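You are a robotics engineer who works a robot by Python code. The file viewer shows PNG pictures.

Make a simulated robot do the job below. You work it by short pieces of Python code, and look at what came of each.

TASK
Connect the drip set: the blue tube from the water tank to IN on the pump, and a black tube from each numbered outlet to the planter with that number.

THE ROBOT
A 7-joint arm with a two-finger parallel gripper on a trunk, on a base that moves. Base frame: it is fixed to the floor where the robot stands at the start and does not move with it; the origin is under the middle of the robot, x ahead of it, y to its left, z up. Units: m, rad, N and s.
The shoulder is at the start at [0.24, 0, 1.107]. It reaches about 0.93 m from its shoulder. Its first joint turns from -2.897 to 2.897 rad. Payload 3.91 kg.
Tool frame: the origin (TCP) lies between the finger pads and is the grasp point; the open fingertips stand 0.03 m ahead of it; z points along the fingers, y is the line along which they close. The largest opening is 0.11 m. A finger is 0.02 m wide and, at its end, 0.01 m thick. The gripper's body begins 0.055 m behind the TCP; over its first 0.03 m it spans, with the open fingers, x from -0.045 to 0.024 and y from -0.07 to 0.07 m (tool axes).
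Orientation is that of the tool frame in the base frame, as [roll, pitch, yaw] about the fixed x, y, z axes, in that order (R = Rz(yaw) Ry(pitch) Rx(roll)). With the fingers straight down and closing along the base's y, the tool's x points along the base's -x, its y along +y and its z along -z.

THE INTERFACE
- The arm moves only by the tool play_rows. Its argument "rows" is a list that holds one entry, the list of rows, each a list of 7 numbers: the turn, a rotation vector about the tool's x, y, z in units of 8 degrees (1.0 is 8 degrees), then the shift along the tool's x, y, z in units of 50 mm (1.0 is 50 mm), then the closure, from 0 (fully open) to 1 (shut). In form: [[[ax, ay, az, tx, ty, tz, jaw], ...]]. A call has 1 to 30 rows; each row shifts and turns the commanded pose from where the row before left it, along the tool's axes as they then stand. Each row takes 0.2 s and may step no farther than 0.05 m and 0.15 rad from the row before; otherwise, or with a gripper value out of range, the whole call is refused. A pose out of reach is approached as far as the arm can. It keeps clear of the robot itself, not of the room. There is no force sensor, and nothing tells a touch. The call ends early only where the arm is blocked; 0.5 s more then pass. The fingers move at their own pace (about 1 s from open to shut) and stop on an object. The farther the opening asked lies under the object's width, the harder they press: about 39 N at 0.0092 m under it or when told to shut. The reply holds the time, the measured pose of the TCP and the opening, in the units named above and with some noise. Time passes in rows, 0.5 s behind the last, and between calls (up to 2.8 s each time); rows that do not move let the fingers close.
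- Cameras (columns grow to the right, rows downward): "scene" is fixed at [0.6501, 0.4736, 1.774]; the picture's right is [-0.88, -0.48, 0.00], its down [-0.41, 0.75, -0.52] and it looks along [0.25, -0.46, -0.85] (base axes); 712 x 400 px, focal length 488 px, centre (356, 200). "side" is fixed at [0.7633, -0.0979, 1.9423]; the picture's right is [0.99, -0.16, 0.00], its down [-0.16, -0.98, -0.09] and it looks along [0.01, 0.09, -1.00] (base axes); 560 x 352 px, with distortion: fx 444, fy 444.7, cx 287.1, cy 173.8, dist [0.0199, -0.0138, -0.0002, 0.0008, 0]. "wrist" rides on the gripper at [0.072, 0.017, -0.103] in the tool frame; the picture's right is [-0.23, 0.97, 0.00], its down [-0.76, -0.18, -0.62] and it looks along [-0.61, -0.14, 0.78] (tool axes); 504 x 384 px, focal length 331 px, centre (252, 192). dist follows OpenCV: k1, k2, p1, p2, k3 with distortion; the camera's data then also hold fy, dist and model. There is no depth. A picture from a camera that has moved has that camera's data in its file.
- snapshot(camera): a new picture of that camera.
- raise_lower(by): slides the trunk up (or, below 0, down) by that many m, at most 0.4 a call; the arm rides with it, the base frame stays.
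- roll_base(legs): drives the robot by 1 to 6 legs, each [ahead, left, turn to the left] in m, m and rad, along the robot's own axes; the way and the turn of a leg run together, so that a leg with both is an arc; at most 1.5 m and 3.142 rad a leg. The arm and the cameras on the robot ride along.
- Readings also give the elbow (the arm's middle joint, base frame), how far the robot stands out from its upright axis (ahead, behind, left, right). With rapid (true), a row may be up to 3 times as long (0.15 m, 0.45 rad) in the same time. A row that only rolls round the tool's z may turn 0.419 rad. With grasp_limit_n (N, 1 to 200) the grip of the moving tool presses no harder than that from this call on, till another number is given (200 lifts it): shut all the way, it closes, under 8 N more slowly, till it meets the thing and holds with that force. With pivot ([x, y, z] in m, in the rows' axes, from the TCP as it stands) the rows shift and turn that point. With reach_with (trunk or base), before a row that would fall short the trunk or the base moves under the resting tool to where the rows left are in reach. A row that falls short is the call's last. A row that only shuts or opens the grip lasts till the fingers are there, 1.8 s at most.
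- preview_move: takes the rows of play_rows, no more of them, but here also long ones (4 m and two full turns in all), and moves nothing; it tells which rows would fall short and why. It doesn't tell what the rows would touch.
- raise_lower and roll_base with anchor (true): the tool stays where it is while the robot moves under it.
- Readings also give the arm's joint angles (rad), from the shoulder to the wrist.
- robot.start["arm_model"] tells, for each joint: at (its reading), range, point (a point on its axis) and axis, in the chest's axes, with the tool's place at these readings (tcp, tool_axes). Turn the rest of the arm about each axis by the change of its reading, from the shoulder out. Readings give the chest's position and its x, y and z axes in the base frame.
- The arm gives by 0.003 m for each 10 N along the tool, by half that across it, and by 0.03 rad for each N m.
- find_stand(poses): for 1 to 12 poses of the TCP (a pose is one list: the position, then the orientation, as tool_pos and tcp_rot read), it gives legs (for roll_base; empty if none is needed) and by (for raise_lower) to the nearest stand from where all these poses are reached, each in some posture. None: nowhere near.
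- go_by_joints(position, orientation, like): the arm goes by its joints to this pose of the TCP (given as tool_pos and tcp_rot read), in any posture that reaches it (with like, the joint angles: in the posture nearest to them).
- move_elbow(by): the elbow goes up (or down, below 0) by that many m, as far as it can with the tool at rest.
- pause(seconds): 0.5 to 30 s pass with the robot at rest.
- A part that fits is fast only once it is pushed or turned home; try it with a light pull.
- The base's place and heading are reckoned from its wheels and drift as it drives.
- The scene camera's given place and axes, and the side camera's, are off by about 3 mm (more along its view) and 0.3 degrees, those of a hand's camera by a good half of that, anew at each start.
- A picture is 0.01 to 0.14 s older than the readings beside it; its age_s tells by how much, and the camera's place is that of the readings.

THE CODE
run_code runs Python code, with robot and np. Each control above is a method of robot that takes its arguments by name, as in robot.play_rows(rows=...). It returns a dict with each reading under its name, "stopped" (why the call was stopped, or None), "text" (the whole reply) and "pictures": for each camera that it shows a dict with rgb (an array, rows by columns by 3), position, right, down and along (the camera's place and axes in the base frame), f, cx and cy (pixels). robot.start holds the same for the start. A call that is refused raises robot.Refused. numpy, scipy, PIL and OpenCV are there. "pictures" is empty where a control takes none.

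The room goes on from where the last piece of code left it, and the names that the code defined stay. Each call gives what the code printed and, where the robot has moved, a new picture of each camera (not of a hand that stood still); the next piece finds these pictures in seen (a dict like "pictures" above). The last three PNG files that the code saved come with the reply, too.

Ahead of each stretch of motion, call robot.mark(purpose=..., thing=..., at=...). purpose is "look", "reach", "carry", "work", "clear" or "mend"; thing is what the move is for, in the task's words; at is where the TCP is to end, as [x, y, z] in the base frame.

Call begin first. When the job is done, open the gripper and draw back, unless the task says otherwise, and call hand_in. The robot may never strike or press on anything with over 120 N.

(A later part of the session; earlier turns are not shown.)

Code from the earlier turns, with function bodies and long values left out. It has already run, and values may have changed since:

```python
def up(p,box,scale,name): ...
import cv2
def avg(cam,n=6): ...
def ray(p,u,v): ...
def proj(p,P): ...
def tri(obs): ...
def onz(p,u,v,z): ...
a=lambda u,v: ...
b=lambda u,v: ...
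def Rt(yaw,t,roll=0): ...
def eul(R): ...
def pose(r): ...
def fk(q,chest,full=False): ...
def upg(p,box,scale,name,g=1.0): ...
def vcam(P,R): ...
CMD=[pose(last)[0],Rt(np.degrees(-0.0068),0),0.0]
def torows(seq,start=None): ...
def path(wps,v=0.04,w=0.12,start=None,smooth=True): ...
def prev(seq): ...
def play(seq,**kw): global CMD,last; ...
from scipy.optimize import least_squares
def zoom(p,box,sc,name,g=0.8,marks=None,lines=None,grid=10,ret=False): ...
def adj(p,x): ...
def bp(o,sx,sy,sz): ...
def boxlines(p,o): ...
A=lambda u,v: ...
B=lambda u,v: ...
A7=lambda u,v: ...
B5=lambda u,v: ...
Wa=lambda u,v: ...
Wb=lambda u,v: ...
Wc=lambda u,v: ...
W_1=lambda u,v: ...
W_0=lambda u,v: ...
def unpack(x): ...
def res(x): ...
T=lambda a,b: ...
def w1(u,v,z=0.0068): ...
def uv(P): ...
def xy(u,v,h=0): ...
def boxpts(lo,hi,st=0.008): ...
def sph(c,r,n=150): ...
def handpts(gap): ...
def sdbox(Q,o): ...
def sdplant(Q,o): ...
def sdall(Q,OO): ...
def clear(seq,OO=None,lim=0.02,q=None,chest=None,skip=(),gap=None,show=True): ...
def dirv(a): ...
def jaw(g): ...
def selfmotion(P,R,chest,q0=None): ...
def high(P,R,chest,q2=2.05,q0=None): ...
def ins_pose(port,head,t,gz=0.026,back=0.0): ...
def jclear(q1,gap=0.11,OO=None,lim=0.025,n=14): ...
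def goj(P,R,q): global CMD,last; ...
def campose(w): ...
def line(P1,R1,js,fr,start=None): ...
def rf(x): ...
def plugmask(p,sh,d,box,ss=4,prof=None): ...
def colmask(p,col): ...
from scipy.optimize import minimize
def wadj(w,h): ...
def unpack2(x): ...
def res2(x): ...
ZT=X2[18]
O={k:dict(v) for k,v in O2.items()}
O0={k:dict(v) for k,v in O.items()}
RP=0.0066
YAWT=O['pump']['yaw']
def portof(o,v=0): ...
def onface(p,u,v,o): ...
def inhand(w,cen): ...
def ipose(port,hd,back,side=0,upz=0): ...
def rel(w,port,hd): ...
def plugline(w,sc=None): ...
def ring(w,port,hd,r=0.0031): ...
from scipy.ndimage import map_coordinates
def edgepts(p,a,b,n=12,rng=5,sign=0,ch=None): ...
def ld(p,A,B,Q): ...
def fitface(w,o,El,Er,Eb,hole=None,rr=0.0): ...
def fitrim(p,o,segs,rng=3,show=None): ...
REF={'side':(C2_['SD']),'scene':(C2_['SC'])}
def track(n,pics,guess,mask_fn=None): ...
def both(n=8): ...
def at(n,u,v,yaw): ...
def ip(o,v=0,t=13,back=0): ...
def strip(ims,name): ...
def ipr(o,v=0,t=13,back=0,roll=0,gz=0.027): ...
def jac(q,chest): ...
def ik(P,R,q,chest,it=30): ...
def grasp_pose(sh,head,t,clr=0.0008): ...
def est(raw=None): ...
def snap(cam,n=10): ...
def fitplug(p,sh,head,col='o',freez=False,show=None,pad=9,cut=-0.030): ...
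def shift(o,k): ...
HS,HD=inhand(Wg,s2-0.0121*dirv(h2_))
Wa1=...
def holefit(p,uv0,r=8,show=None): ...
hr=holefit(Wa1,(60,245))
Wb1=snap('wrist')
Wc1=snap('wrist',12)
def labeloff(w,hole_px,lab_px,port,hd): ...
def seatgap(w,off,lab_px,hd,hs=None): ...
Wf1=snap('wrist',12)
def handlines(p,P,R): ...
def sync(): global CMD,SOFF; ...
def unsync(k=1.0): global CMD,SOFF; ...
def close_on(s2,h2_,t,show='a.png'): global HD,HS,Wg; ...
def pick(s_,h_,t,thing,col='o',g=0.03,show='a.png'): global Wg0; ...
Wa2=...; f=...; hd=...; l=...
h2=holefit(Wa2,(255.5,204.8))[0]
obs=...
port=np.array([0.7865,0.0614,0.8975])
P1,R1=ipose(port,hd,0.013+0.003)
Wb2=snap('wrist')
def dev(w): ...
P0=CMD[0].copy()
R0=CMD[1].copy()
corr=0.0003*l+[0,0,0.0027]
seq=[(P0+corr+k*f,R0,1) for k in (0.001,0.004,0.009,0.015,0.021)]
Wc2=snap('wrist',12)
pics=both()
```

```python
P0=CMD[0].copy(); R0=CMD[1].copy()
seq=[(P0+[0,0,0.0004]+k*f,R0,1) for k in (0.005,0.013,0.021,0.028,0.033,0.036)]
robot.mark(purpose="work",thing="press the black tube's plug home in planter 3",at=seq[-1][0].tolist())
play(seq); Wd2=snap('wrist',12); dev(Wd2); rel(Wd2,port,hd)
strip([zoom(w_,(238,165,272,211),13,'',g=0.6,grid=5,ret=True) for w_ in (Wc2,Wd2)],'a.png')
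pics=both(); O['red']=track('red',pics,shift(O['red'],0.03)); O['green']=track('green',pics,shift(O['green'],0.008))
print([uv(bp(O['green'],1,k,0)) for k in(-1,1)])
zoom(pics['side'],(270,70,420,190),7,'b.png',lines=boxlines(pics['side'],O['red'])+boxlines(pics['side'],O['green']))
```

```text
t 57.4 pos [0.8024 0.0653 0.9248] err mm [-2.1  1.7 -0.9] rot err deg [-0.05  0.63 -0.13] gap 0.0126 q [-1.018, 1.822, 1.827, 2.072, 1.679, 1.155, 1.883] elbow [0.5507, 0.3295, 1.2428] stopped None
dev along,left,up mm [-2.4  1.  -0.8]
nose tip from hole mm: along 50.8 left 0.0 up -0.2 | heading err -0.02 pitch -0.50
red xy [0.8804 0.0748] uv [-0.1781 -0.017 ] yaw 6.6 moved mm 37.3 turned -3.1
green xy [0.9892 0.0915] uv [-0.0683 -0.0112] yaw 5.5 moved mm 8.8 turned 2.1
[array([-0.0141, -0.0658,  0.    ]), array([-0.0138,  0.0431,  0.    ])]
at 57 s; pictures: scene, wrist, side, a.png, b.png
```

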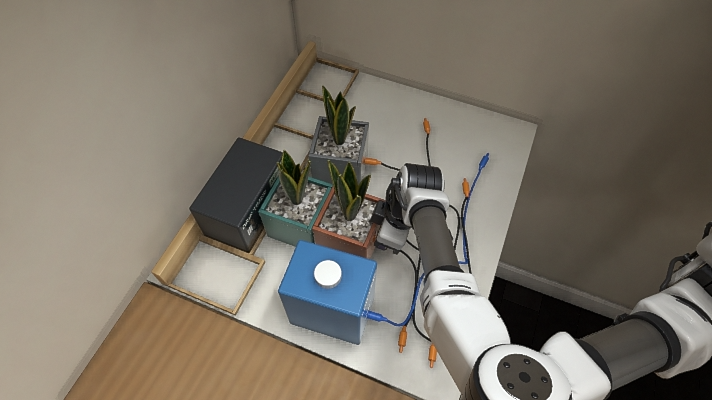

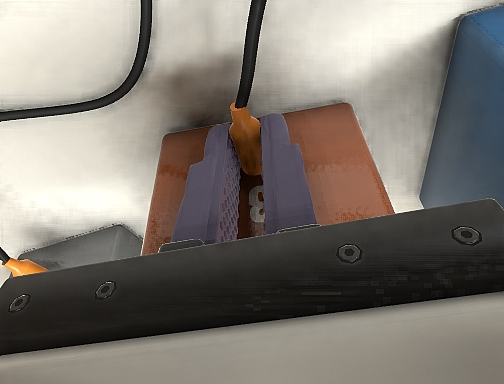

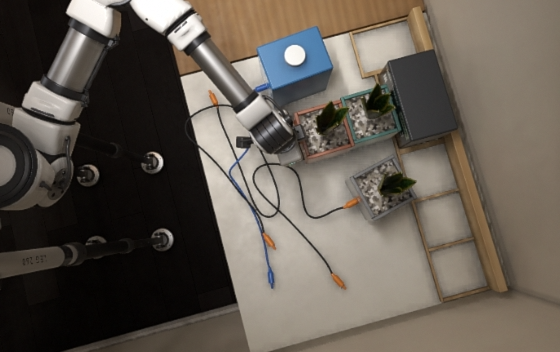

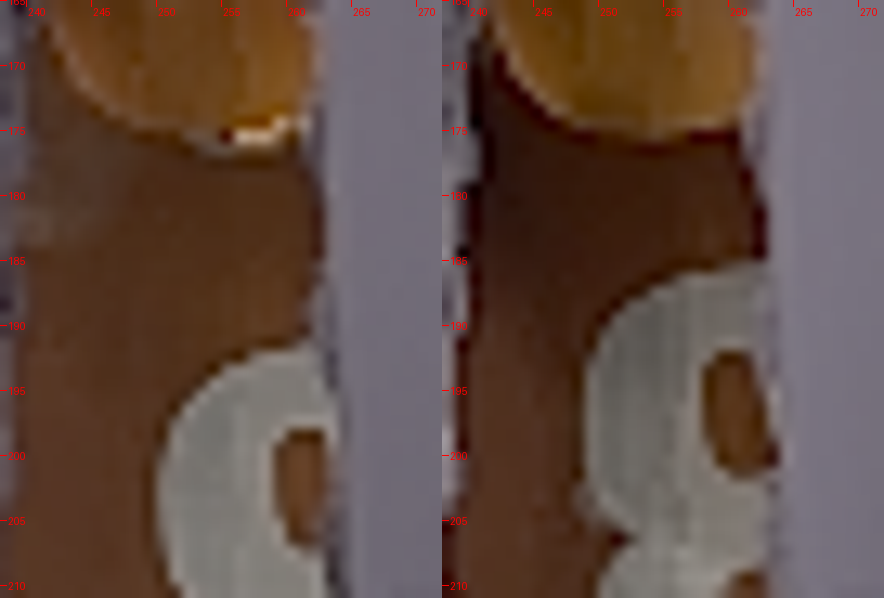

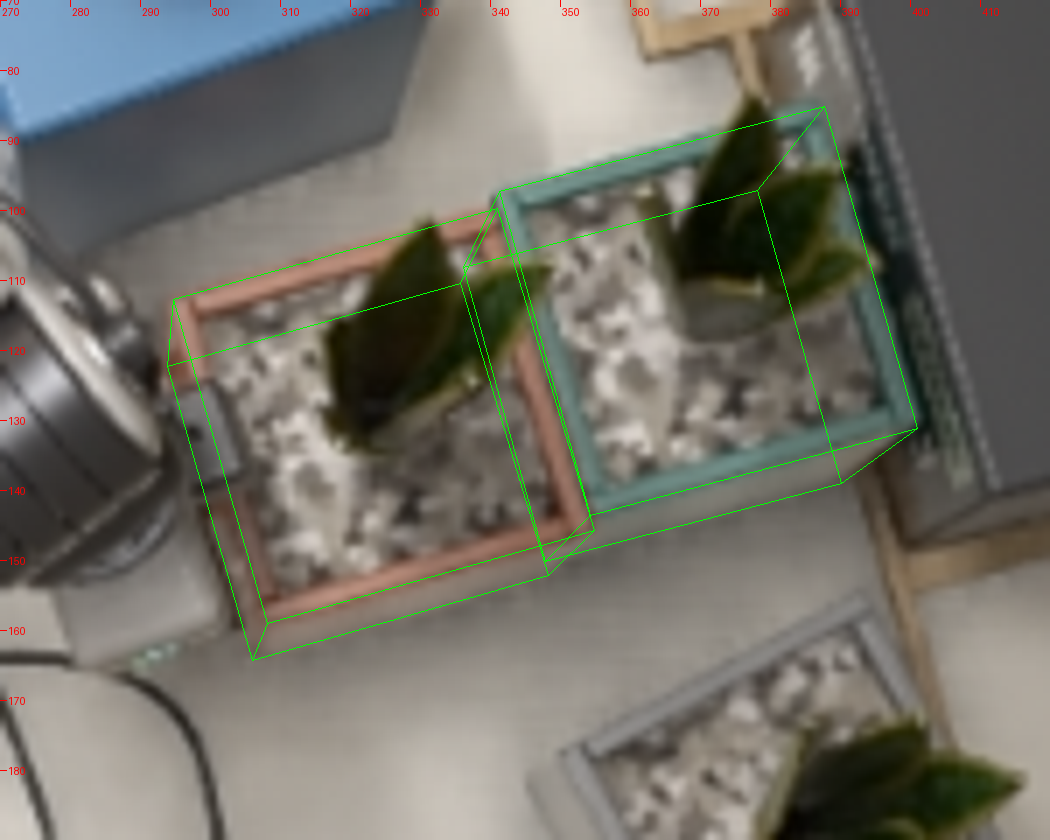

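```python
offr=labeloff(Wa2,h2,(258.3,231),port,hd); print(offr,seatgap(Wc2,offr,(261.3,197.8),hd),seatgap(Wd2,offr,(260.2,191.8),hd))
def pl(o): c=uv([o['x'],o['y'],ZT]); return np.array([c[0],c[1],o['yaw']-YAWT])
def outline(p,d=0.111,w=0.111,n=9):
    t=np.linspace(-1,1,n); L=np.r_[np.c_[t,0*t-1],np.c_[t,0*t+1],np.c_[0*t-1,t],np.c_[0*t+1,t]]*[d/2,w/2]
    c,s_=np.cos(p[2]),np.sin(p[2]); return L@np.array([[c,s_],[-s_,c]])+p[:2]
def sd2(Q,p,d=0.111,w=0.111):
    c,s_=np.cos(p[2]),np.sin(p[2]); L=np.abs((Q-p[:2])@np.array([[c,-s_],[s_,c]]))-[d/2,w/2]
    return np.linalg.norm(np.maximum(L,0),axis=1)+np.minimum(L.max(1),0)
def gap2(p,q,dq=(0.111,0.111)): return min(sd2(outline(p),q,*dq).min(),sd2(outline(q,*dq),p).min())
def moment(p,dp):
    h=np.array([np.cos(p[2]),np.sin(p[2])]); n=np.array([-h[1],h[0]]); M=0
    for a,b in [(.05,.05),(.05,-.05),(-.05,.05),(-.05,-.05)]:
        r=a*h+b*n; v=dp[:2]+dp[2]*np.array([-r[1],r[0]]); F=-v/(np.linalg.norm(v)+1e-12)/4; rr=r+0.0555*h; M+=rr[0]*F[1]-rr[1]*F[0]
    return M
def planpath(p0,p1,obst,N=24,marg=0.012):
    ts=np.linspace(0,1,N+1)
    def mk(x): return p0+np.outer(ts,p1-p0)+np.stack([np.sin(np.pi*k*ts) for k in (1,2,3)],1)@x.reshape(3,3)
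    def r(x):
        Pp=mk(x); d=np.diff(Pp,axis=0); sp=np.sqrt((d[:,:2]**2).sum(1)+(0.07*d[:,2])**2)
        m=[moment((a+b)/2,b-a)/0.02 for a,b in zip(Pp,Pp[1:])]
        c=[max(0,min(marg,g0+0.25*np.linalg.norm(p[:2]-p0[:2]),g1+0.25*np.linalg.norm(p[:2]-p1[:2]))-gap2(p,q,dq))/0.001 for p in Pp[1:-1] for q,dq,g0,g1 in obs]
        return np.r_[m,c,sp/0.008]
    obs=[(q,dq,gap2(p0,q,dq),gap2(p1,q,dq)) for q,dq in obst]
    x=least_squares(r,np.zeros(9),x_scale=np.tile([.01,.01,.1],3),max_nfev=60).x; Pp=mk(x)
    print('moment arm mm',np.round([moment((a+b)/2,b-a)*1e3 for a,b in zip(Pp,Pp[1:])]))
    print('gaps mm',[np.round([gap2(p,q,dq)*1e3 for p in Pp[::3]]) for q,dq in obst]); print(np.round(Pp[::3]*[1,1,57.3],3))
    return Pp
obst=lambda ns:[(pl(O[n]),(0.139,0.098) if n=='tank' else (0.111,0.111)) for n in ns]
PR=planpath(pl(O['red']),np.array([-0.265,-0.143,np.radians(32)]),obst(['green','grey','tank']))
```

```text
(np.float64(0.00047021068005844953), np.float64(0.017400937463901367)) [ 3.52 -0.22] [-0.93  0.19]
moment arm mm [ 6.  4.  2.  2.  3.  3.  4.  5.  5.  5.  6.  6.  7.  8.  9. 10. 10. 11. 11. 13. 15. 18. 21. 24.]
gaps mm [array([ -2.,   1.,   5.,   9.,  14.,  24.,  42.,  71., 105.]), array([56., 56., 52., 42., 32., 24., 20., 14., 40.]), array([ 48.,  57.,  61.,  69.,  81.,  97., 114., 131., 151.])]
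[[-0.178 -0.017  0.938]
 [-0.188 -0.027  9.635]
 [-0.198 -0.039 19.229]
 [-0.206 -0.054 29.799]
 [-0.212 -0.071 39.981]
 [-0.217 -0.088 47.044]
 [-0.227 -0.106 48.165]
 [-0.243 -0.124 42.412]
 [-0.265 -0.143 32.002]]
at 57 s; pictures: none, as the robot has not moved
```

```python
def towposes(Pp,S,z,j=1.0):
    """tool poses that keep the held plug at the socket of a planter moving through poses Pp (table frame); S = shoulder now"""
    s0=uv(S)[:2]-Pp[0][:2]; c,s_=np.cos(Pp[0][2]),np.sin(Pp[0][2]); loc=np.array([c*s0[0]+s_*s0[1],-s_*s0[0]+c*s0[1]]); out=[]
    for p in Pp:
        c,s_=np.cos(p[2]),np.sin(p[2]); q=p[:2]+np.array([c*loc[0]-s_*loc[1],s_*loc[0]+c*loc[1]]); S1=xy(*q); S1[2]=z
        P,R=ipose(S1,np.degrees(p[2]+YAWT),0); out.append((P,R,j))
    print('socket in planter frame',loc); return out
unsync(1.0)
S=Wd2['P']+Wd2['R']@HS; print('shoulder z',S[2],'cmd',(CMD[0]+CMD[1]@HS)[2])
ztow=0.8985
TP=towposes(PR,S,ztow)
for i in range(0,25,4):
    clear([TP[i]],OO=dict(O,red=at('red',PR[i][0],PR[i][1],np.degrees(PR[i][2]))),gap=0.013,lim=0.02)
print(CMD[0],TP[0][0])
```

```text
shoulder z 0.8974243368856735 cmd 0.90157237710638
socket in planter frame [-0.0571 -0.0004]
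clear mm: {'fingers-red': (9, 0)} ik 0.0 q [-1.02  1.82  1.82  2.08  1.69  1.14  1.94] elbow [0.5449 0.3291 1.2424]
clear mm: {'fingers-red': (9, 0)} ik 0.0 q [-0.94  1.83  1.83  2.1   1.7   1.2   1.63] elbow [0.5679 0.3093 1.245 ]
clear mm: {'fingers-red': (9, 0)} ik 0.0 q [-0.82  1.83  1.83  2.07  1.69  1.27  1.31] elbow [0.5979 0.2793 1.2441]
clear mm: {'fingers-red': (9, 0)} ik 0.0 q [-0.68  1.81  1.83  1.99  1.65  1.35  1.03] elbow [0.6273 0.2427 1.239 ]
clear mm: {'fingers-red': (9, 0)} ik 0.0001 q [-0.58  1.8   1.83  1.93  1.62  1.39  0.86] elbow [0.6459 0.2134 1.2342]
clear mm: {'fingers-red': (9, 0)} ik 0.0001 q [-0.55  1.8   1.83  1.97  1.62  1.39  0.84] elbow [0.6518 0.2011 1.2357]
clear mm: {'fingers-red': (9, 0)} ik 0.0 q [-0.55  1.82  1.82  2.1   1.66  1.36  0.93] elbow [0.6499 0.2018 1.2421]
[0.8057 0.064  0.9288] [0.8016 0.0652 0.9258]
at 57 s; pictures: none, as the robot has not moved
```

```python
TP=towposes(PR,S,0.9005)
seq=[TP[i] for i in (1,2,4,6,8)]
robot.mark(purpose="work",thing="light pull, then draw planter 3 aside by its seated plug",at=TP[-1][0].tolist())
play(seq); We2=snap('wrist',12); print('shoulder',We2['P']+We2['R']@HS)
strip([zoom(w_,(238,165,272,211),13,'',g=0.6,grid=5,ret=True) for w_ in (Wd2,We2)],'a.png')
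pics=both(); O['red']=track('red',pics,at('red',PR[8][0],PR[8][1],np.degrees(PR[8][2]))); print(PR[8]*[1,1,57.3],pl(O['red'])*[1,1,57.3]); O['green']=track('green',pics,O['green'])
```

```text
socket in planter frame [-0.0571 -0.0004]
t 58.9 pos [ 0.7938 -0.0001  0.9241] err mm [ 2.7  1.4 -3.7] rot err deg [0.03 0.23 0.47] gap 0.0126 q [-0.824, 1.826, 1.829, 2.07, 1.688, 1.279, 1.306] elbow [0.6001, 0.2798, 1.2427] stopped None
shoulder [0.8112 0.0114 0.8973]
red xy [0.8627 0.0349] uv [-0.1997 -0.055 ] yaw 19.5 moved mm 41.0 turned 9.8
[-0.2035 -0.0486 26.2182] [-0.1997 -0.055  13.8427]
green xy [0.9891 0.0915] uv [-0.0684 -0.0111] yaw 5.7 moved mm 8.6 turned 2.3
at 59 s; pictures: scene, wrist, side, a.png
```

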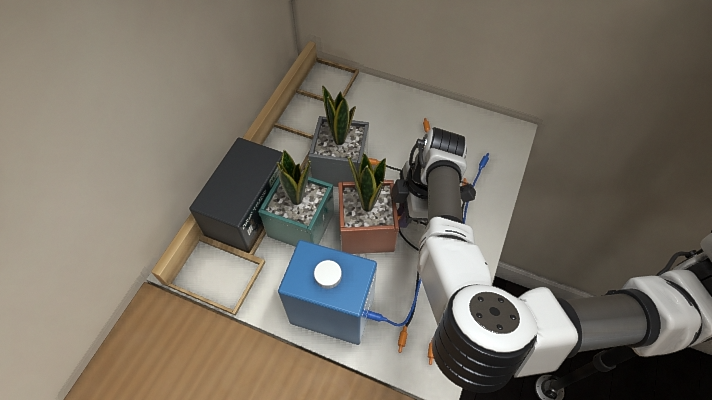

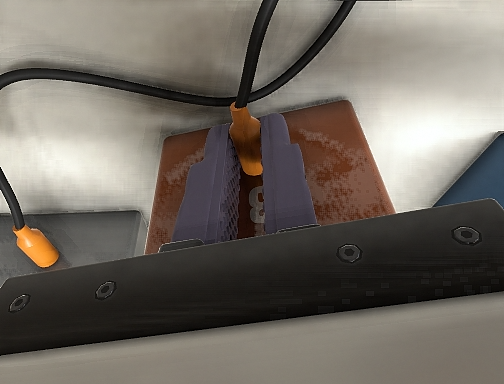

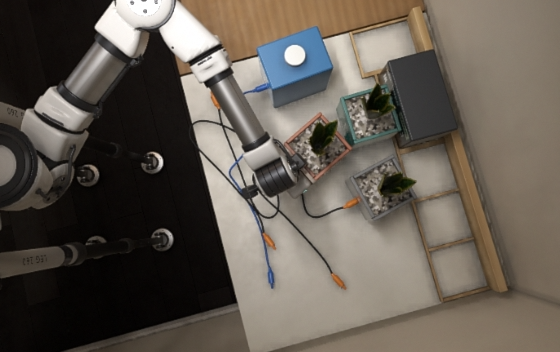

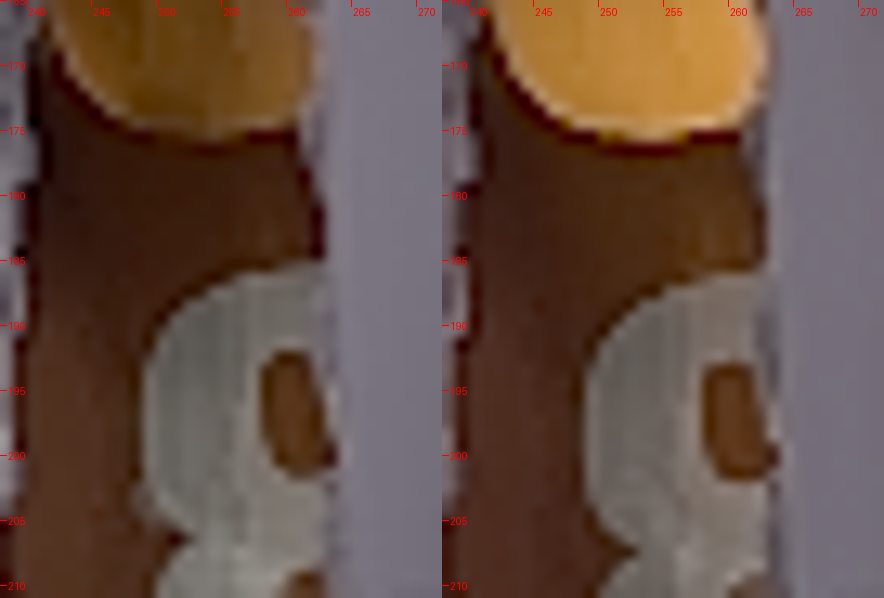

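```python
gs=at('red',PR[8][0],PR[8][1],np.degrees(PR[8][2]))
zoom(pics['side'],(260,90,430,240),6,'a.png',lines=boxlines(pics['side'],gs)[1:2]+boxlines(pics['side'],O['grey'])[1:2])
zoom(We2,(140,80,420,260),3,'b.png',g=0.6,lines=boxlines(We2,gs))
```

```text
at 59 s; pictures: a.png, b.png
```

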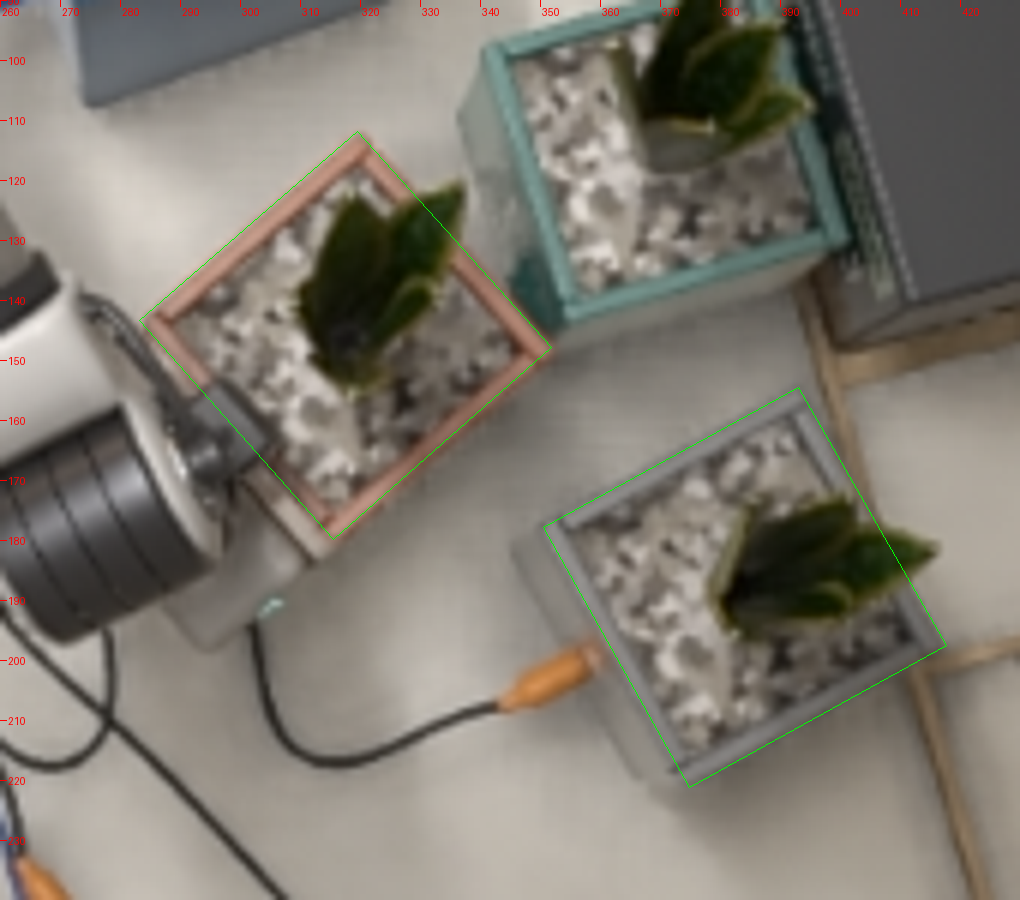

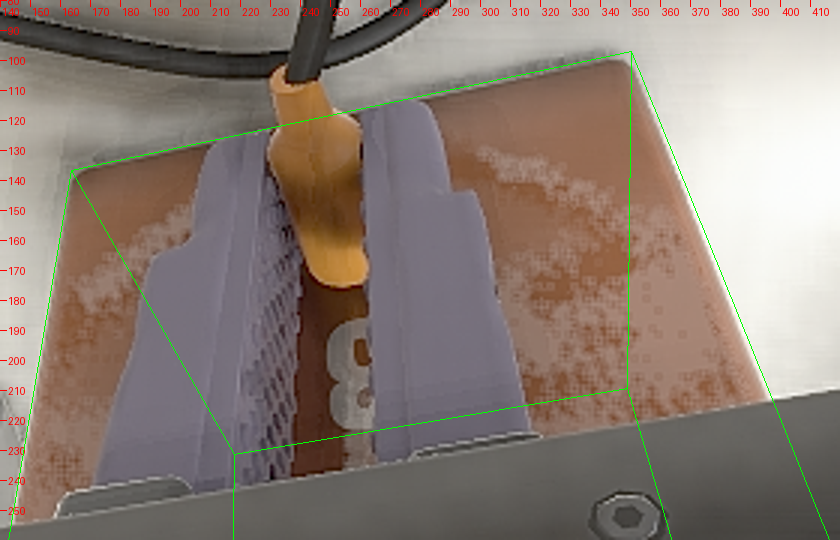

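```python
def track(n,pics,guess,sgs=(1.2,0.7)):
    o0=O0[n]; g=np.linspace(-.96,.96,44); a,b=[k.ravel() for k in np.meshgrid(g,g)]
    rimz=np.maximum(abs(a),abs(b))>0.87; keep=(np.hypot(a,b)>0.35)
    if n=='tank': rimz[:]=True; a*=1.12;b*=1.12; keep[:]=True
    def pts(o):
        c,s_=np.cos(o['yaw']),np.sin(o['yaw']); x=a*o['d']/2;y=b*o['w']/2
        return np.stack([o['x']+c*x-s_*y,o['y']+s_*x+c*y,o['z']+o['h']-np.where(rimz,0,0.014)],1)[keep]
    def samp(I,q): return np.stack([map_coordinates(I[...,k],[q[:,1]-.5,q[:,0]-.5],order=1,mode='nearest') for k in range(3)],1)
    def nrm(p,sg):
        I=np.log(np.asarray(p['rgb'],np.float32)+15); return cv2.GaussianBlur(I,(0,0),sg)-cv2.GaussianBlur(I,(0,0),3)
    x=np.array([guess['x'],guess['y'],guess['yaw']])
    for i,sg in enumerate(sgs):
        T=[(nrm(p,sg),p,samp(nrm(REF[c],sg),proj(REF[c],pts(o0)))) for c,p in pics.items()]
        def ncc(x):
            o=dict(o0,x=x[0],y=x[1],yaw=x[2]); s=0
            for I,p,t in T:
                v=np.clip(samp(I,proj(p,pts(o))),-.2,.2).ravel(); w_=np.clip(t,-.2,.2).ravel(); s+=v@w_/np.linalg.norm(v)/np.linalg.norm(w_)
            return -s/len(T)
        if i==0: x=min([x+[dx,dy,dt] for dx in np.arange(-.009,.0091,.003) for dy in np.arange(-.009,.0091,.003) for dt in(-.1,-.05,0,.05,.1)],key=ncc)
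        sc=np.array([.001,.001,.02]); x0=x.copy(); m=minimize(lambda z:ncc(x0+z*sc),np.zeros(3),method='Nelder-Mead',options=dict(initial_simplex=np.r_[[np.zeros(3)],np.eye(3)],xatol=.02,fatol=1e-5)); x=x0+m.x*sc
    o=dict(o0,x=x[0],y=x[1],yaw=x[2]); c=uv([x[0],x[1],ZT])
    print(n,'uv',c[:2],'yaw(table)',round(np.degrees(x[2]-YAWT),1),'moved mm',round(np.hypot(x[0]-o0['x'],x[1]-o0['y'])*1e3,1),'turned',round(np.degrees(x[2]-o0['yaw']),1),'match',round(-m.fun,2))
    return o
def atp(n,p): return at(n,p[0],p[1],np.degrees(p[2]))
O['red']=track('red',pics,gs)
seq=[TP[i] for i in (9,11,13,15,17,19,21,23,24)]
play(seq); Wf2=snap('wrist',12); print('shoulder',Wf2['P']+Wf2['R']@HS)
strip([zoom(w_,(238,165,272,211),13,'',g=0.6,grid=5,ret=True) for w_ in (Wd2,We2,Wf2)],'a.png')
pics=both(); O['red']=track('red',pics,atp('red',PR[-1])); O['green']=track('green',pics,O['green']); O['grey']=track('grey',pics,O['grey'])
zoom(pics['side'],(170,70,430,320),4,'b.png',lines=boxlines(pics['side'],O['red'])[1:2])
```

```text
red uv [-0.2025 -0.0498] yaw(table) 25.9 moved mm 35.1 turned 21.9 match 0.48
t 61.1 pos [ 0.7443 -0.1087  0.9249] err mm [ 0.4 -0.6 -2.9] rot err deg [-0.29  0.22  0.19] gap 0.0126 q [-0.56, 1.813, 1.817, 2.105, 1.663, 1.363, 0.925] elbow [0.6507, 0.2043, 1.2397] stopped None
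shoulder [ 0.7619 -0.0953  0.8971]
red uv [-0.2676 -0.145 ] yaw(table) 35.2 moved mm 138.1 turned 31.2 match 0.34
green uv [-0.0686 -0.0113] yaw(table) -0.4 moved mm 8.4 turned 1.9 match 0.89
grey uv [-0.0864 -0.1774] yaw(table) 13.5 moved mm 35.3 turned 1.7 match 0.92
at 61 s; pictures: scene, wrist, side, a.png, b.png
```

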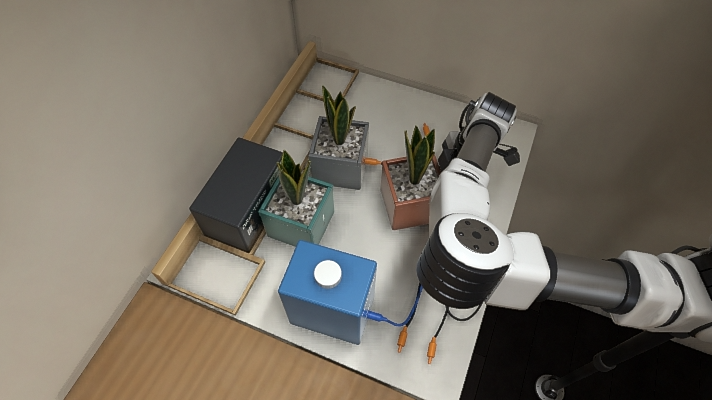

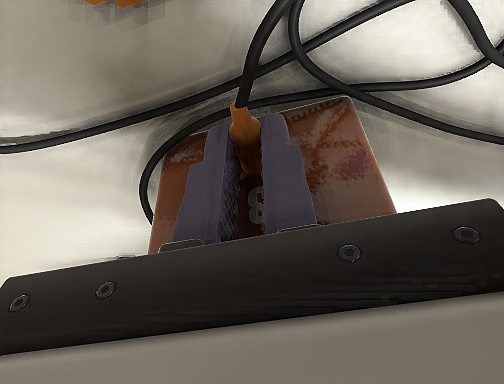

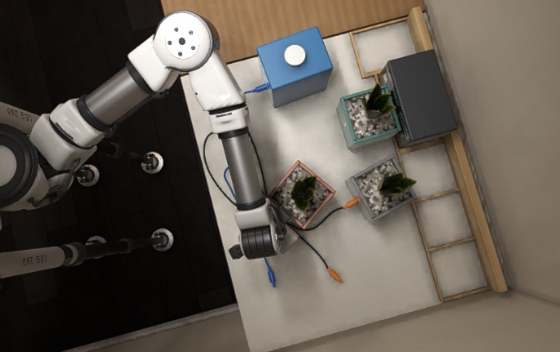

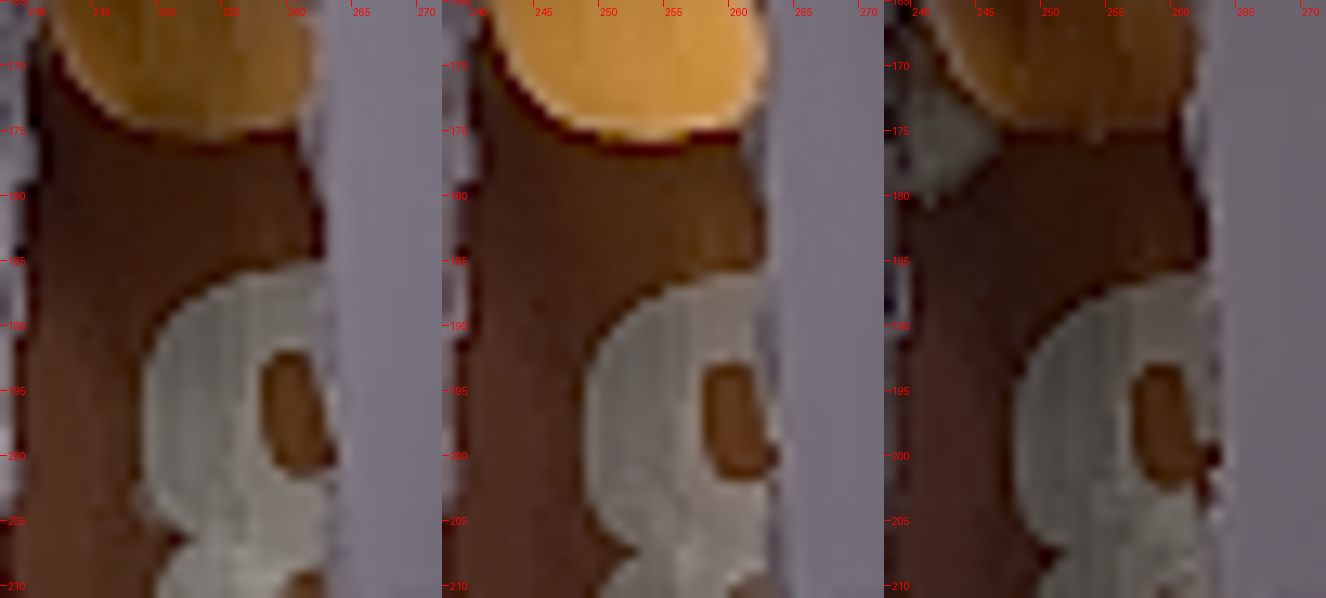

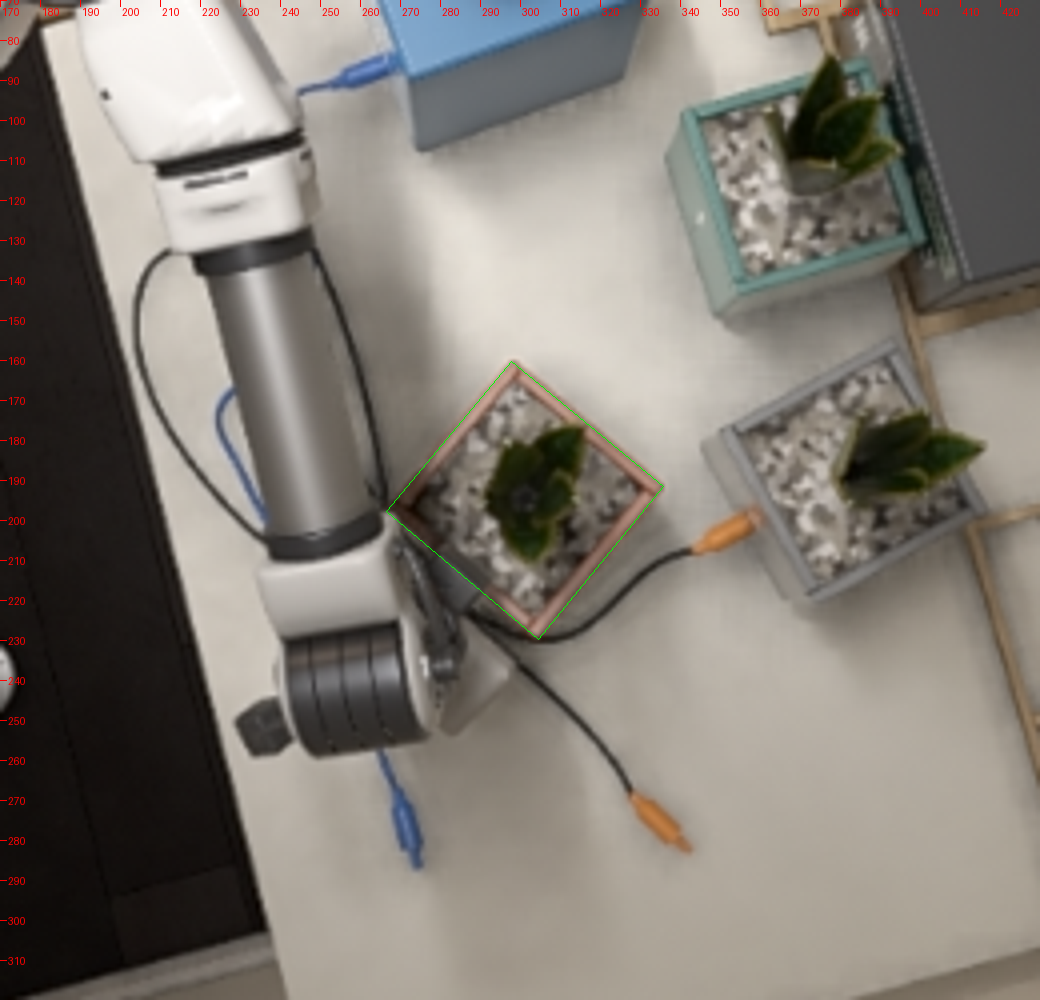

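```python
Sx=snap('scene',16)
for n,px,h0 in [('A1',(402.3,344),95),('A2',(430.7,355.5),95)]:
    s0=onz(Sx,*px,ZT+RP); r_=fitplug(Sx,s0,h0,pad=4); print(n,r_); globals()['s'+n]=r_
zoom(Sx,(350,270,500,380),7,'b.png')
hd=np.degrees(O['red']['yaw']); f=dirv(hd); l=dirv(hd+90)
P0=CMD[0]+0.0005*f; R0=CMD[1].copy(); J=jaw(0.03)
rel_=[(P0,R0,J),(P0,R0,J)]
Pl=np.array([0.672,0.135,0.965])
seq=path([(P0-0.05*R0[:,2]-0.005*f,R0,J),((0.685,0.0,0.985),Rt(68,13),J),(Pl,Rt(94,13),J)],v=0.042,w=0.13,start=rel_[-1]); clear(seq,lim=0.03); prev(rel_+seq)
```

```text
A1 (array([0.691 , 0.2256, 0.8648]), np.float64(101.30884463559268), np.float64(6.652808467786994))
A2 (array([0.6345, 0.2184, 0.8648]), np.float64(103.42441964111651), np.float64(7.015268609125273))
clear mm: {'boss-redplant': (23, 0), 'fingers-red': (7, 3), 'rail-redplant': (18, 3), 'housing-redplant': (19, 3)} ik 0.0001 q [-1.28  1.87  1.69  2.35  1.53  1.48  0.45] elbow [0.4682 0.3686 1.2637]
11 rows: every row is in reach
at 61 s; pictures: scene, wrist, side, b.png
```

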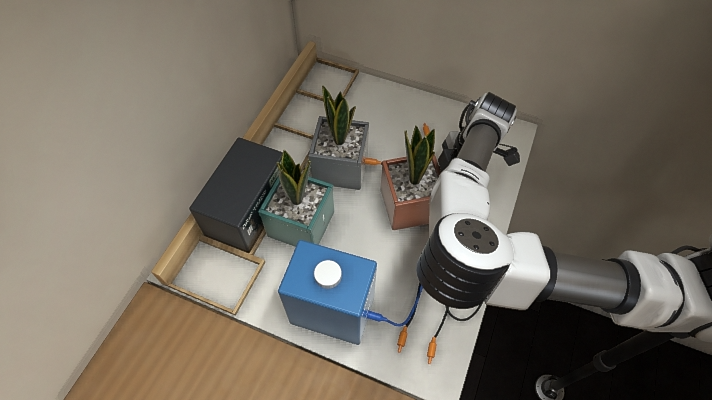

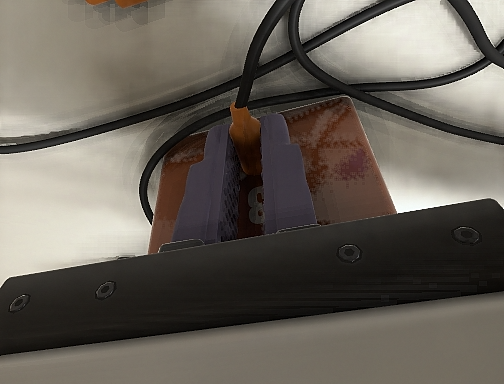

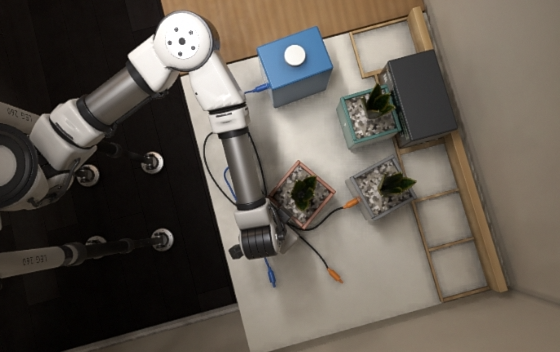

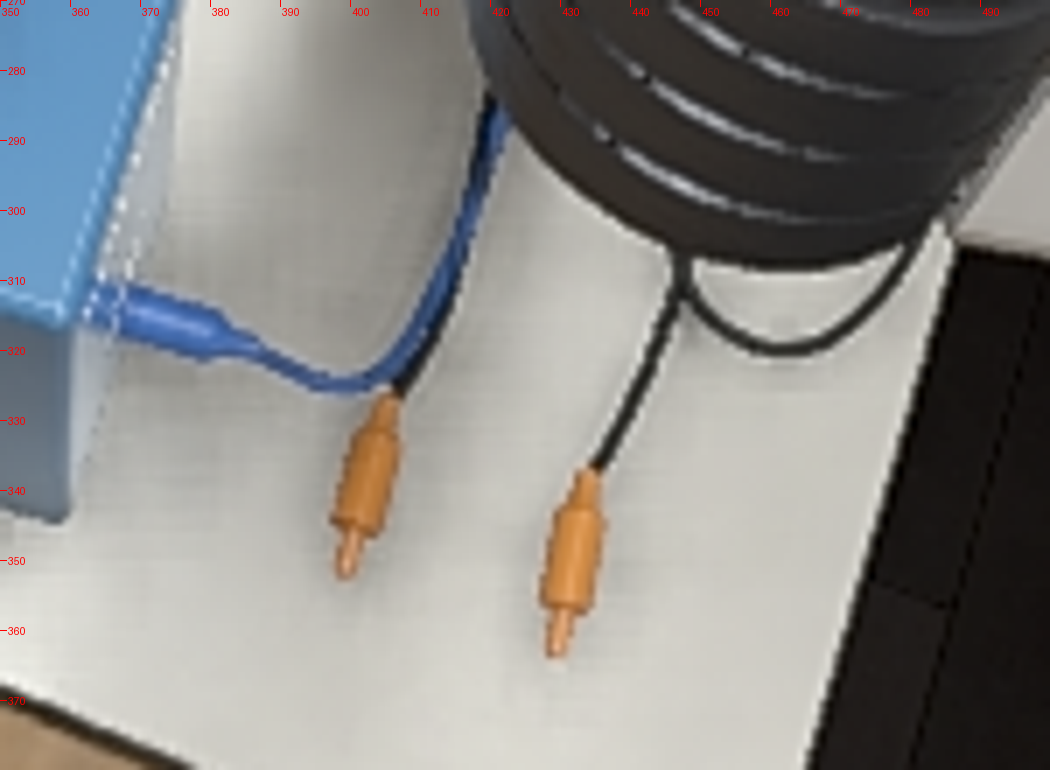

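```python
sh,head=sA1[0],sA1[1]
Pg,Rg,gz=grasp_pose(sh,head,12); Pp=Pg+[0,0,0.052]+0.004*dirv(head)
seq=path([(P0-0.05*R0[:,2]-0.012*f,R0,J),((0.675,0.0,0.985),Rt(68,13),J),((0.69,0.15,0.965),Rt(96,12),J),(Pp,Rg,J)],v=0.042,w=0.13,start=rel_[-1]); clear(seq,lim=0.03); prev(rel_+seq)
robot.mark(purpose="clear",thing="plug in planter 3",at=(P0-0.05*R0[:,2]).tolist())
play(rel_)
robot.mark(purpose="reach",thing="plug of the black tube for planter 1",at=Pg.tolist())
play(seq); sync(); Wp=snap('wrist')
s_,h_,c_=fitplug(Wp,sh,head,show='a.png'); print(s_-sh,h_,c_)
pics=both(); zoom(pics['side'],(170,60,430,320),4,'b.png'); O['red']=track('red',pics,O['red'])
```

```text
clear mm: {'boss-redplant': (27, 0), 'fingers-red': (13, 3), 'rail-tank': (16, 10), 'housing-tank': (18, 10)} ik 0.0001 q [-1.39  1.83  1.76  2.21  1.58  1.44  0.57] elbow [0.4337 0.3852 1.248 ]
13 rows: every row is in reach
t 62.6 pos [ 0.7462 -0.1075  0.9256] err mm [ 1.9  0.3 -2.2] rot err deg [-0.29  0.22  0.19] gap 0.0295 q [-0.562, 1.813, 1.815, 2.1, 1.662, 1.365, 0.93] elbow [0.6507, 0.2043, 1.2397] stopped None
t 65.4 pos [0.6926 0.2083 0.9404] err mm [-1.8 -0.4 -3.1] rot err deg [-0.18  0.17  0.01] gap 0.0295 q [-1.396, 1.819, 1.754, 2.21, 1.587, 1.452, 0.569] elbow [0.4314, 0.3891, 1.2433] stopped None
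sync mm [-1.9 -0.1 -2.8] deg [-0.28  0.13 -0.09] cum [-1.9 -0.1 -2.8]
[-0.0015  0.001   0.    ] 100.5398059418996 124.35950139365866
red uv [-0.2677 -0.1449] yaw(table) 35.0 moved mm 138.0 turned 31.0 match 0.41
at 65 s; pictures: scene, wrist, side, a.png, b.png
```

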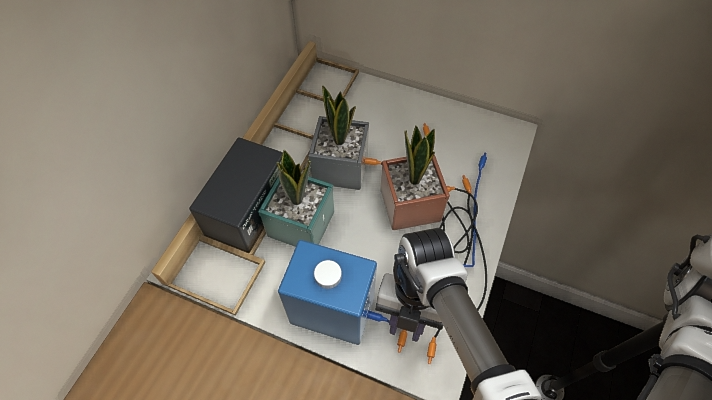

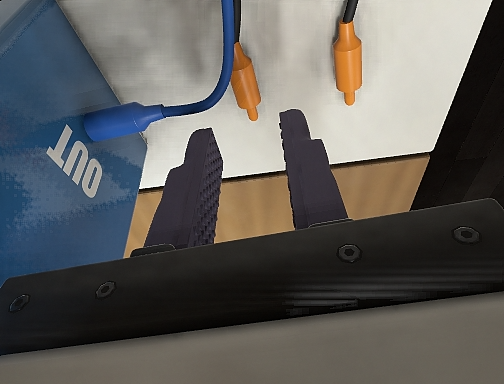

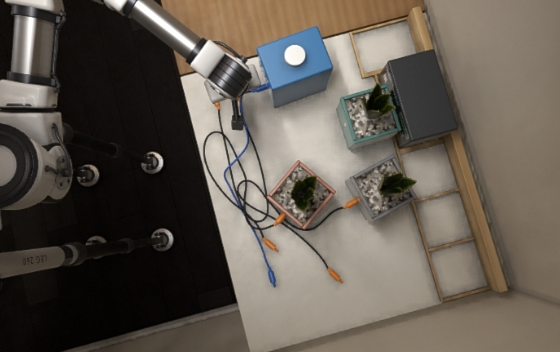

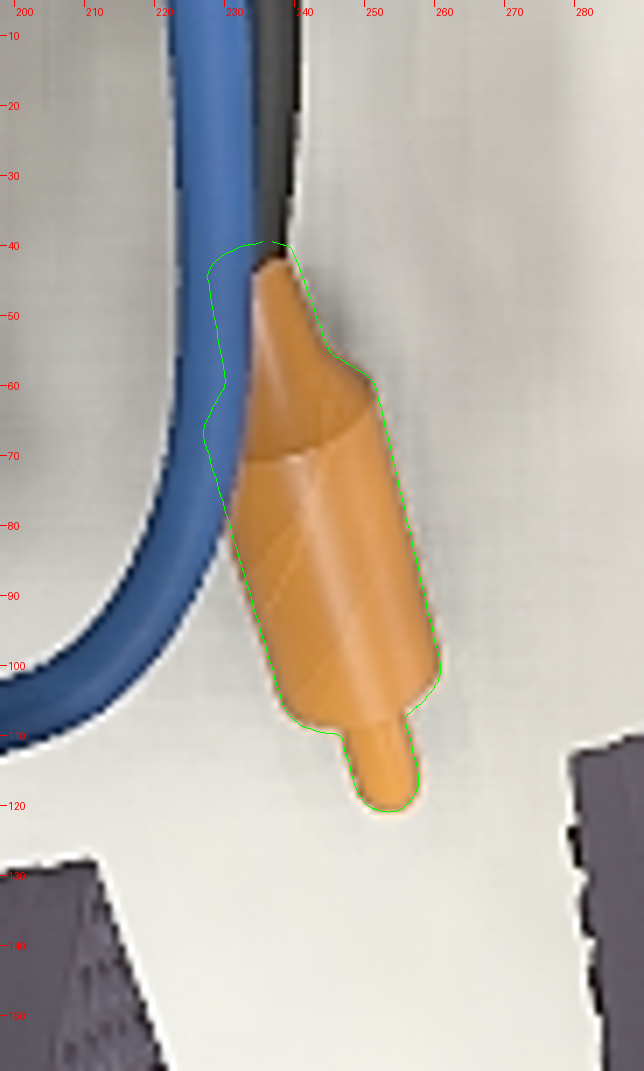

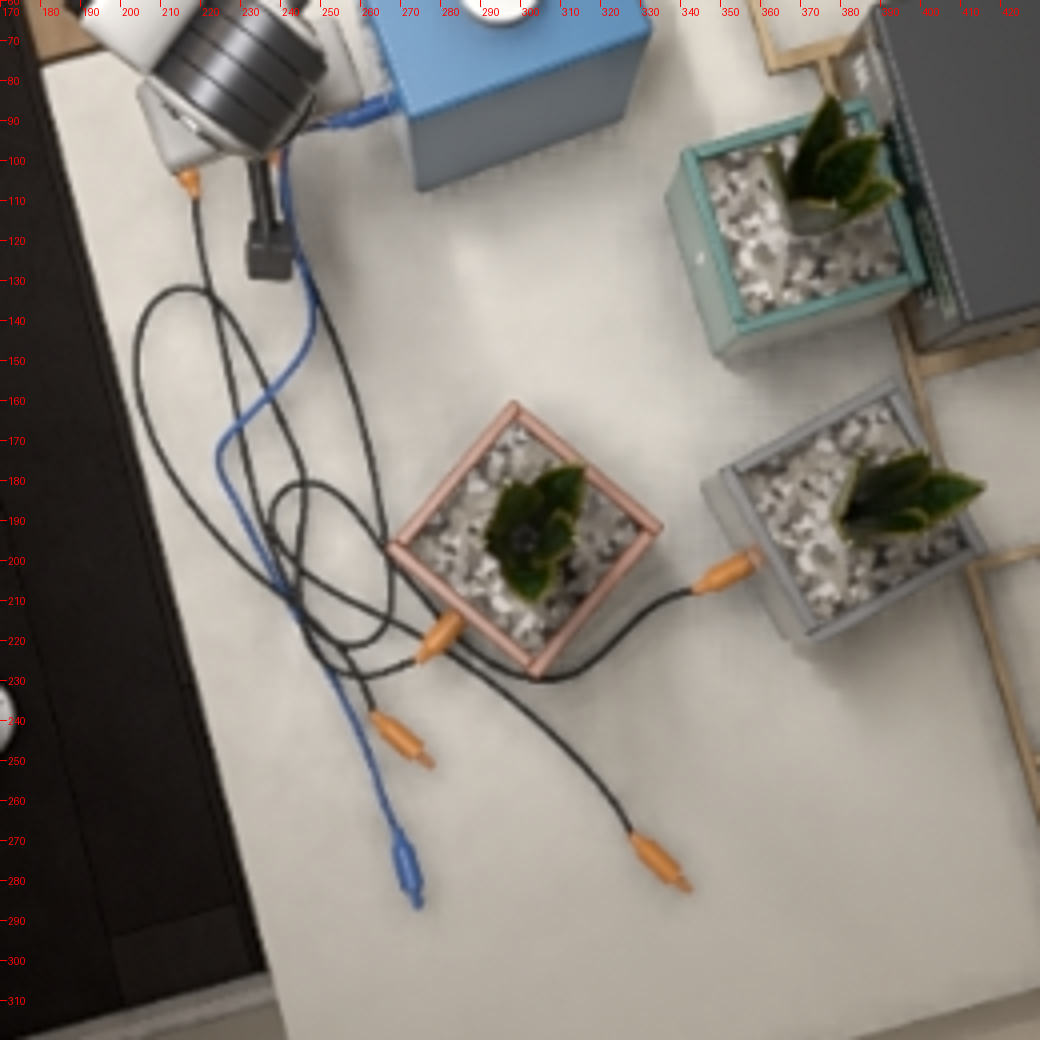

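```python
Pg,Rg,gz=grasp_pose(s_,h_,12)
for px in [(175,110),(205,106),(222,88)]:
    B_=onz(Wp,*px,ZT+0.036); print(px,B_,'in tool at grasp',Rg.T@(B_-Pg))
def tp(u,v,h,yaw,t=None,roll=0):
    """tool pose with the held plug's shoulder at (u,v,h)"""
    R=Rt(yaw+np.degrees(YAWT),np.degrees(np.arcsin(HD[2])) if t is None else t,roll); return xy(u,v,h)-R@HS,R,1.0
unsync(0.4)
robot.mark(purpose="reach",thing="plug of the black tube for planter 1",at=Pg.tolist())
Pg1=grasp_pose(s_,h_,12,clr=0.0015)[0]; d_=dirv(h_)
play([(Pg1+[0,0,0.038]+0.004*d_,Rg,J),(Pg1+[0,0,0.022]+0.004*d_,Rg,J),(Pg1+[0,0,0.008]+0.002*d_,Rg,J),(Pg1,Rg,J)]); sync(); Wg0=snap('wrist')
s2,h2_,c_=fitplug(Wg0,s_,h_,show='a.png'); print(s2-s_,h2_,c_,'lowest',(Wg0['P']+Wg0['R']@[0.0098,0,0.0312])[2]-ZT,Wg0['R'].T@(s2-0.0121*dirv(h2_)-Wg0['P']))
```

```text
(175, 110) [0.7259 0.208  0.8942] in tool at grasp [ 0.0031 -0.0323 -0.0034]
(205, 106) [0.7114 0.2067 0.8942] in tool at grasp [ 0.0017 -0.0178 -0.0031]
(222, 88) [0.7024 0.1976 0.8942] in tool at grasp [ 0.0089 -0.0073 -0.0046]
t 66.4 pos [0.6945 0.2061 0.896 ] err mm [1.  0.5 3.8] rot err deg [ 0.49 -0.57  0.25] gap 0.0295 q [-1.356, 1.763, 1.862, 2.199, 1.707, 1.405, 0.524] elbow [0.4432, 0.3871, 1.2212] stopped None
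sync mm [1.  0.3 3.9] deg [ 0.52 -0.53  0.31] cum [-0.2  0.2  2.3]
[ 0.0003 -0.0009  0.    ] 101.25267836082337 14.05781126493886 lowest 0.005426894927846093 [-0.0013  0.0011  0.0324]
at 66 s; pictures: scene, wrist, side, a.png
```

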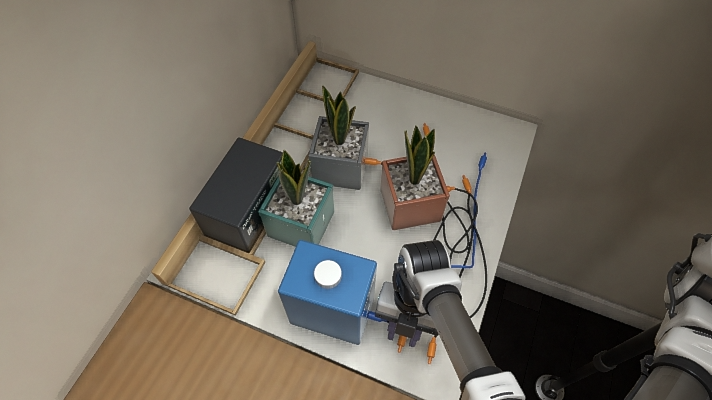

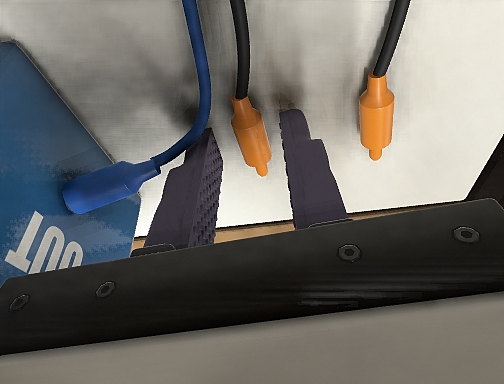

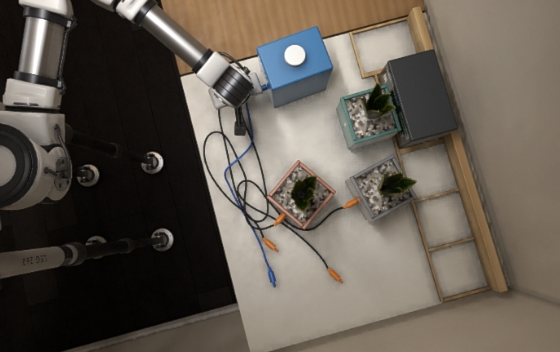

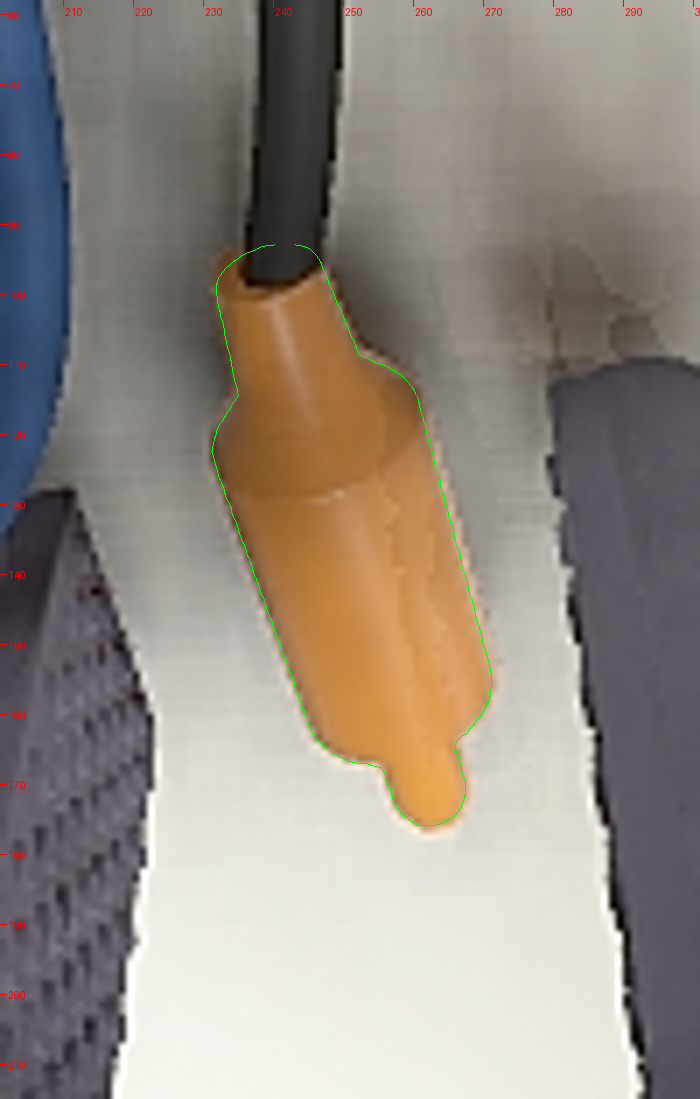

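```python
Pg,Rg,gz=grasp_pose(s2,h2_,12,clr=0.0012); unsync(0.3)
play([((Pg+CMD[0])/2,Rg,jaw(0.021)),(Pg,Rg,jaw(0.021))]); sync(); Wg0=snap('wrist')
s2,h2_,c_=fitplug(Wg0,s2,h2_); print(s2,h2_,c_,'lowest',(Wg0['P']+Wg0['R']@[0.0098,0,0.0312])[2]-ZT,Wg0['R'].T@(s2-0.0121*dirv(h2_)-Wg0['P']))
zoom(Wg0,(40,60,330,240),4,'b.png',g=.7)
```

```text
t 67.3 pos [0.6939 0.2069 0.892 ] err mm [-0.1  2.1  0.1] rot err deg [ 0.03  0.04 -0.2 ] gap 0.0206 q [-1.354, 1.754, 1.869, 2.189, 1.702, 1.401, 0.531] elbow [0.4452, 0.388, 1.2145] stopped None
sync mm [ 0.3  1.2 -0.2] deg [-0.04  0.01 -0.22] cum [0.2 1.4 1.4]
[0.6895 0.2254 0.8648] 101.241329343844 29.30666036160597 lowest 0.000981808631456027 [-0.0021  0.0009  0.028 ]
at 67 s; pictures: scene, wrist, side, b.png
```

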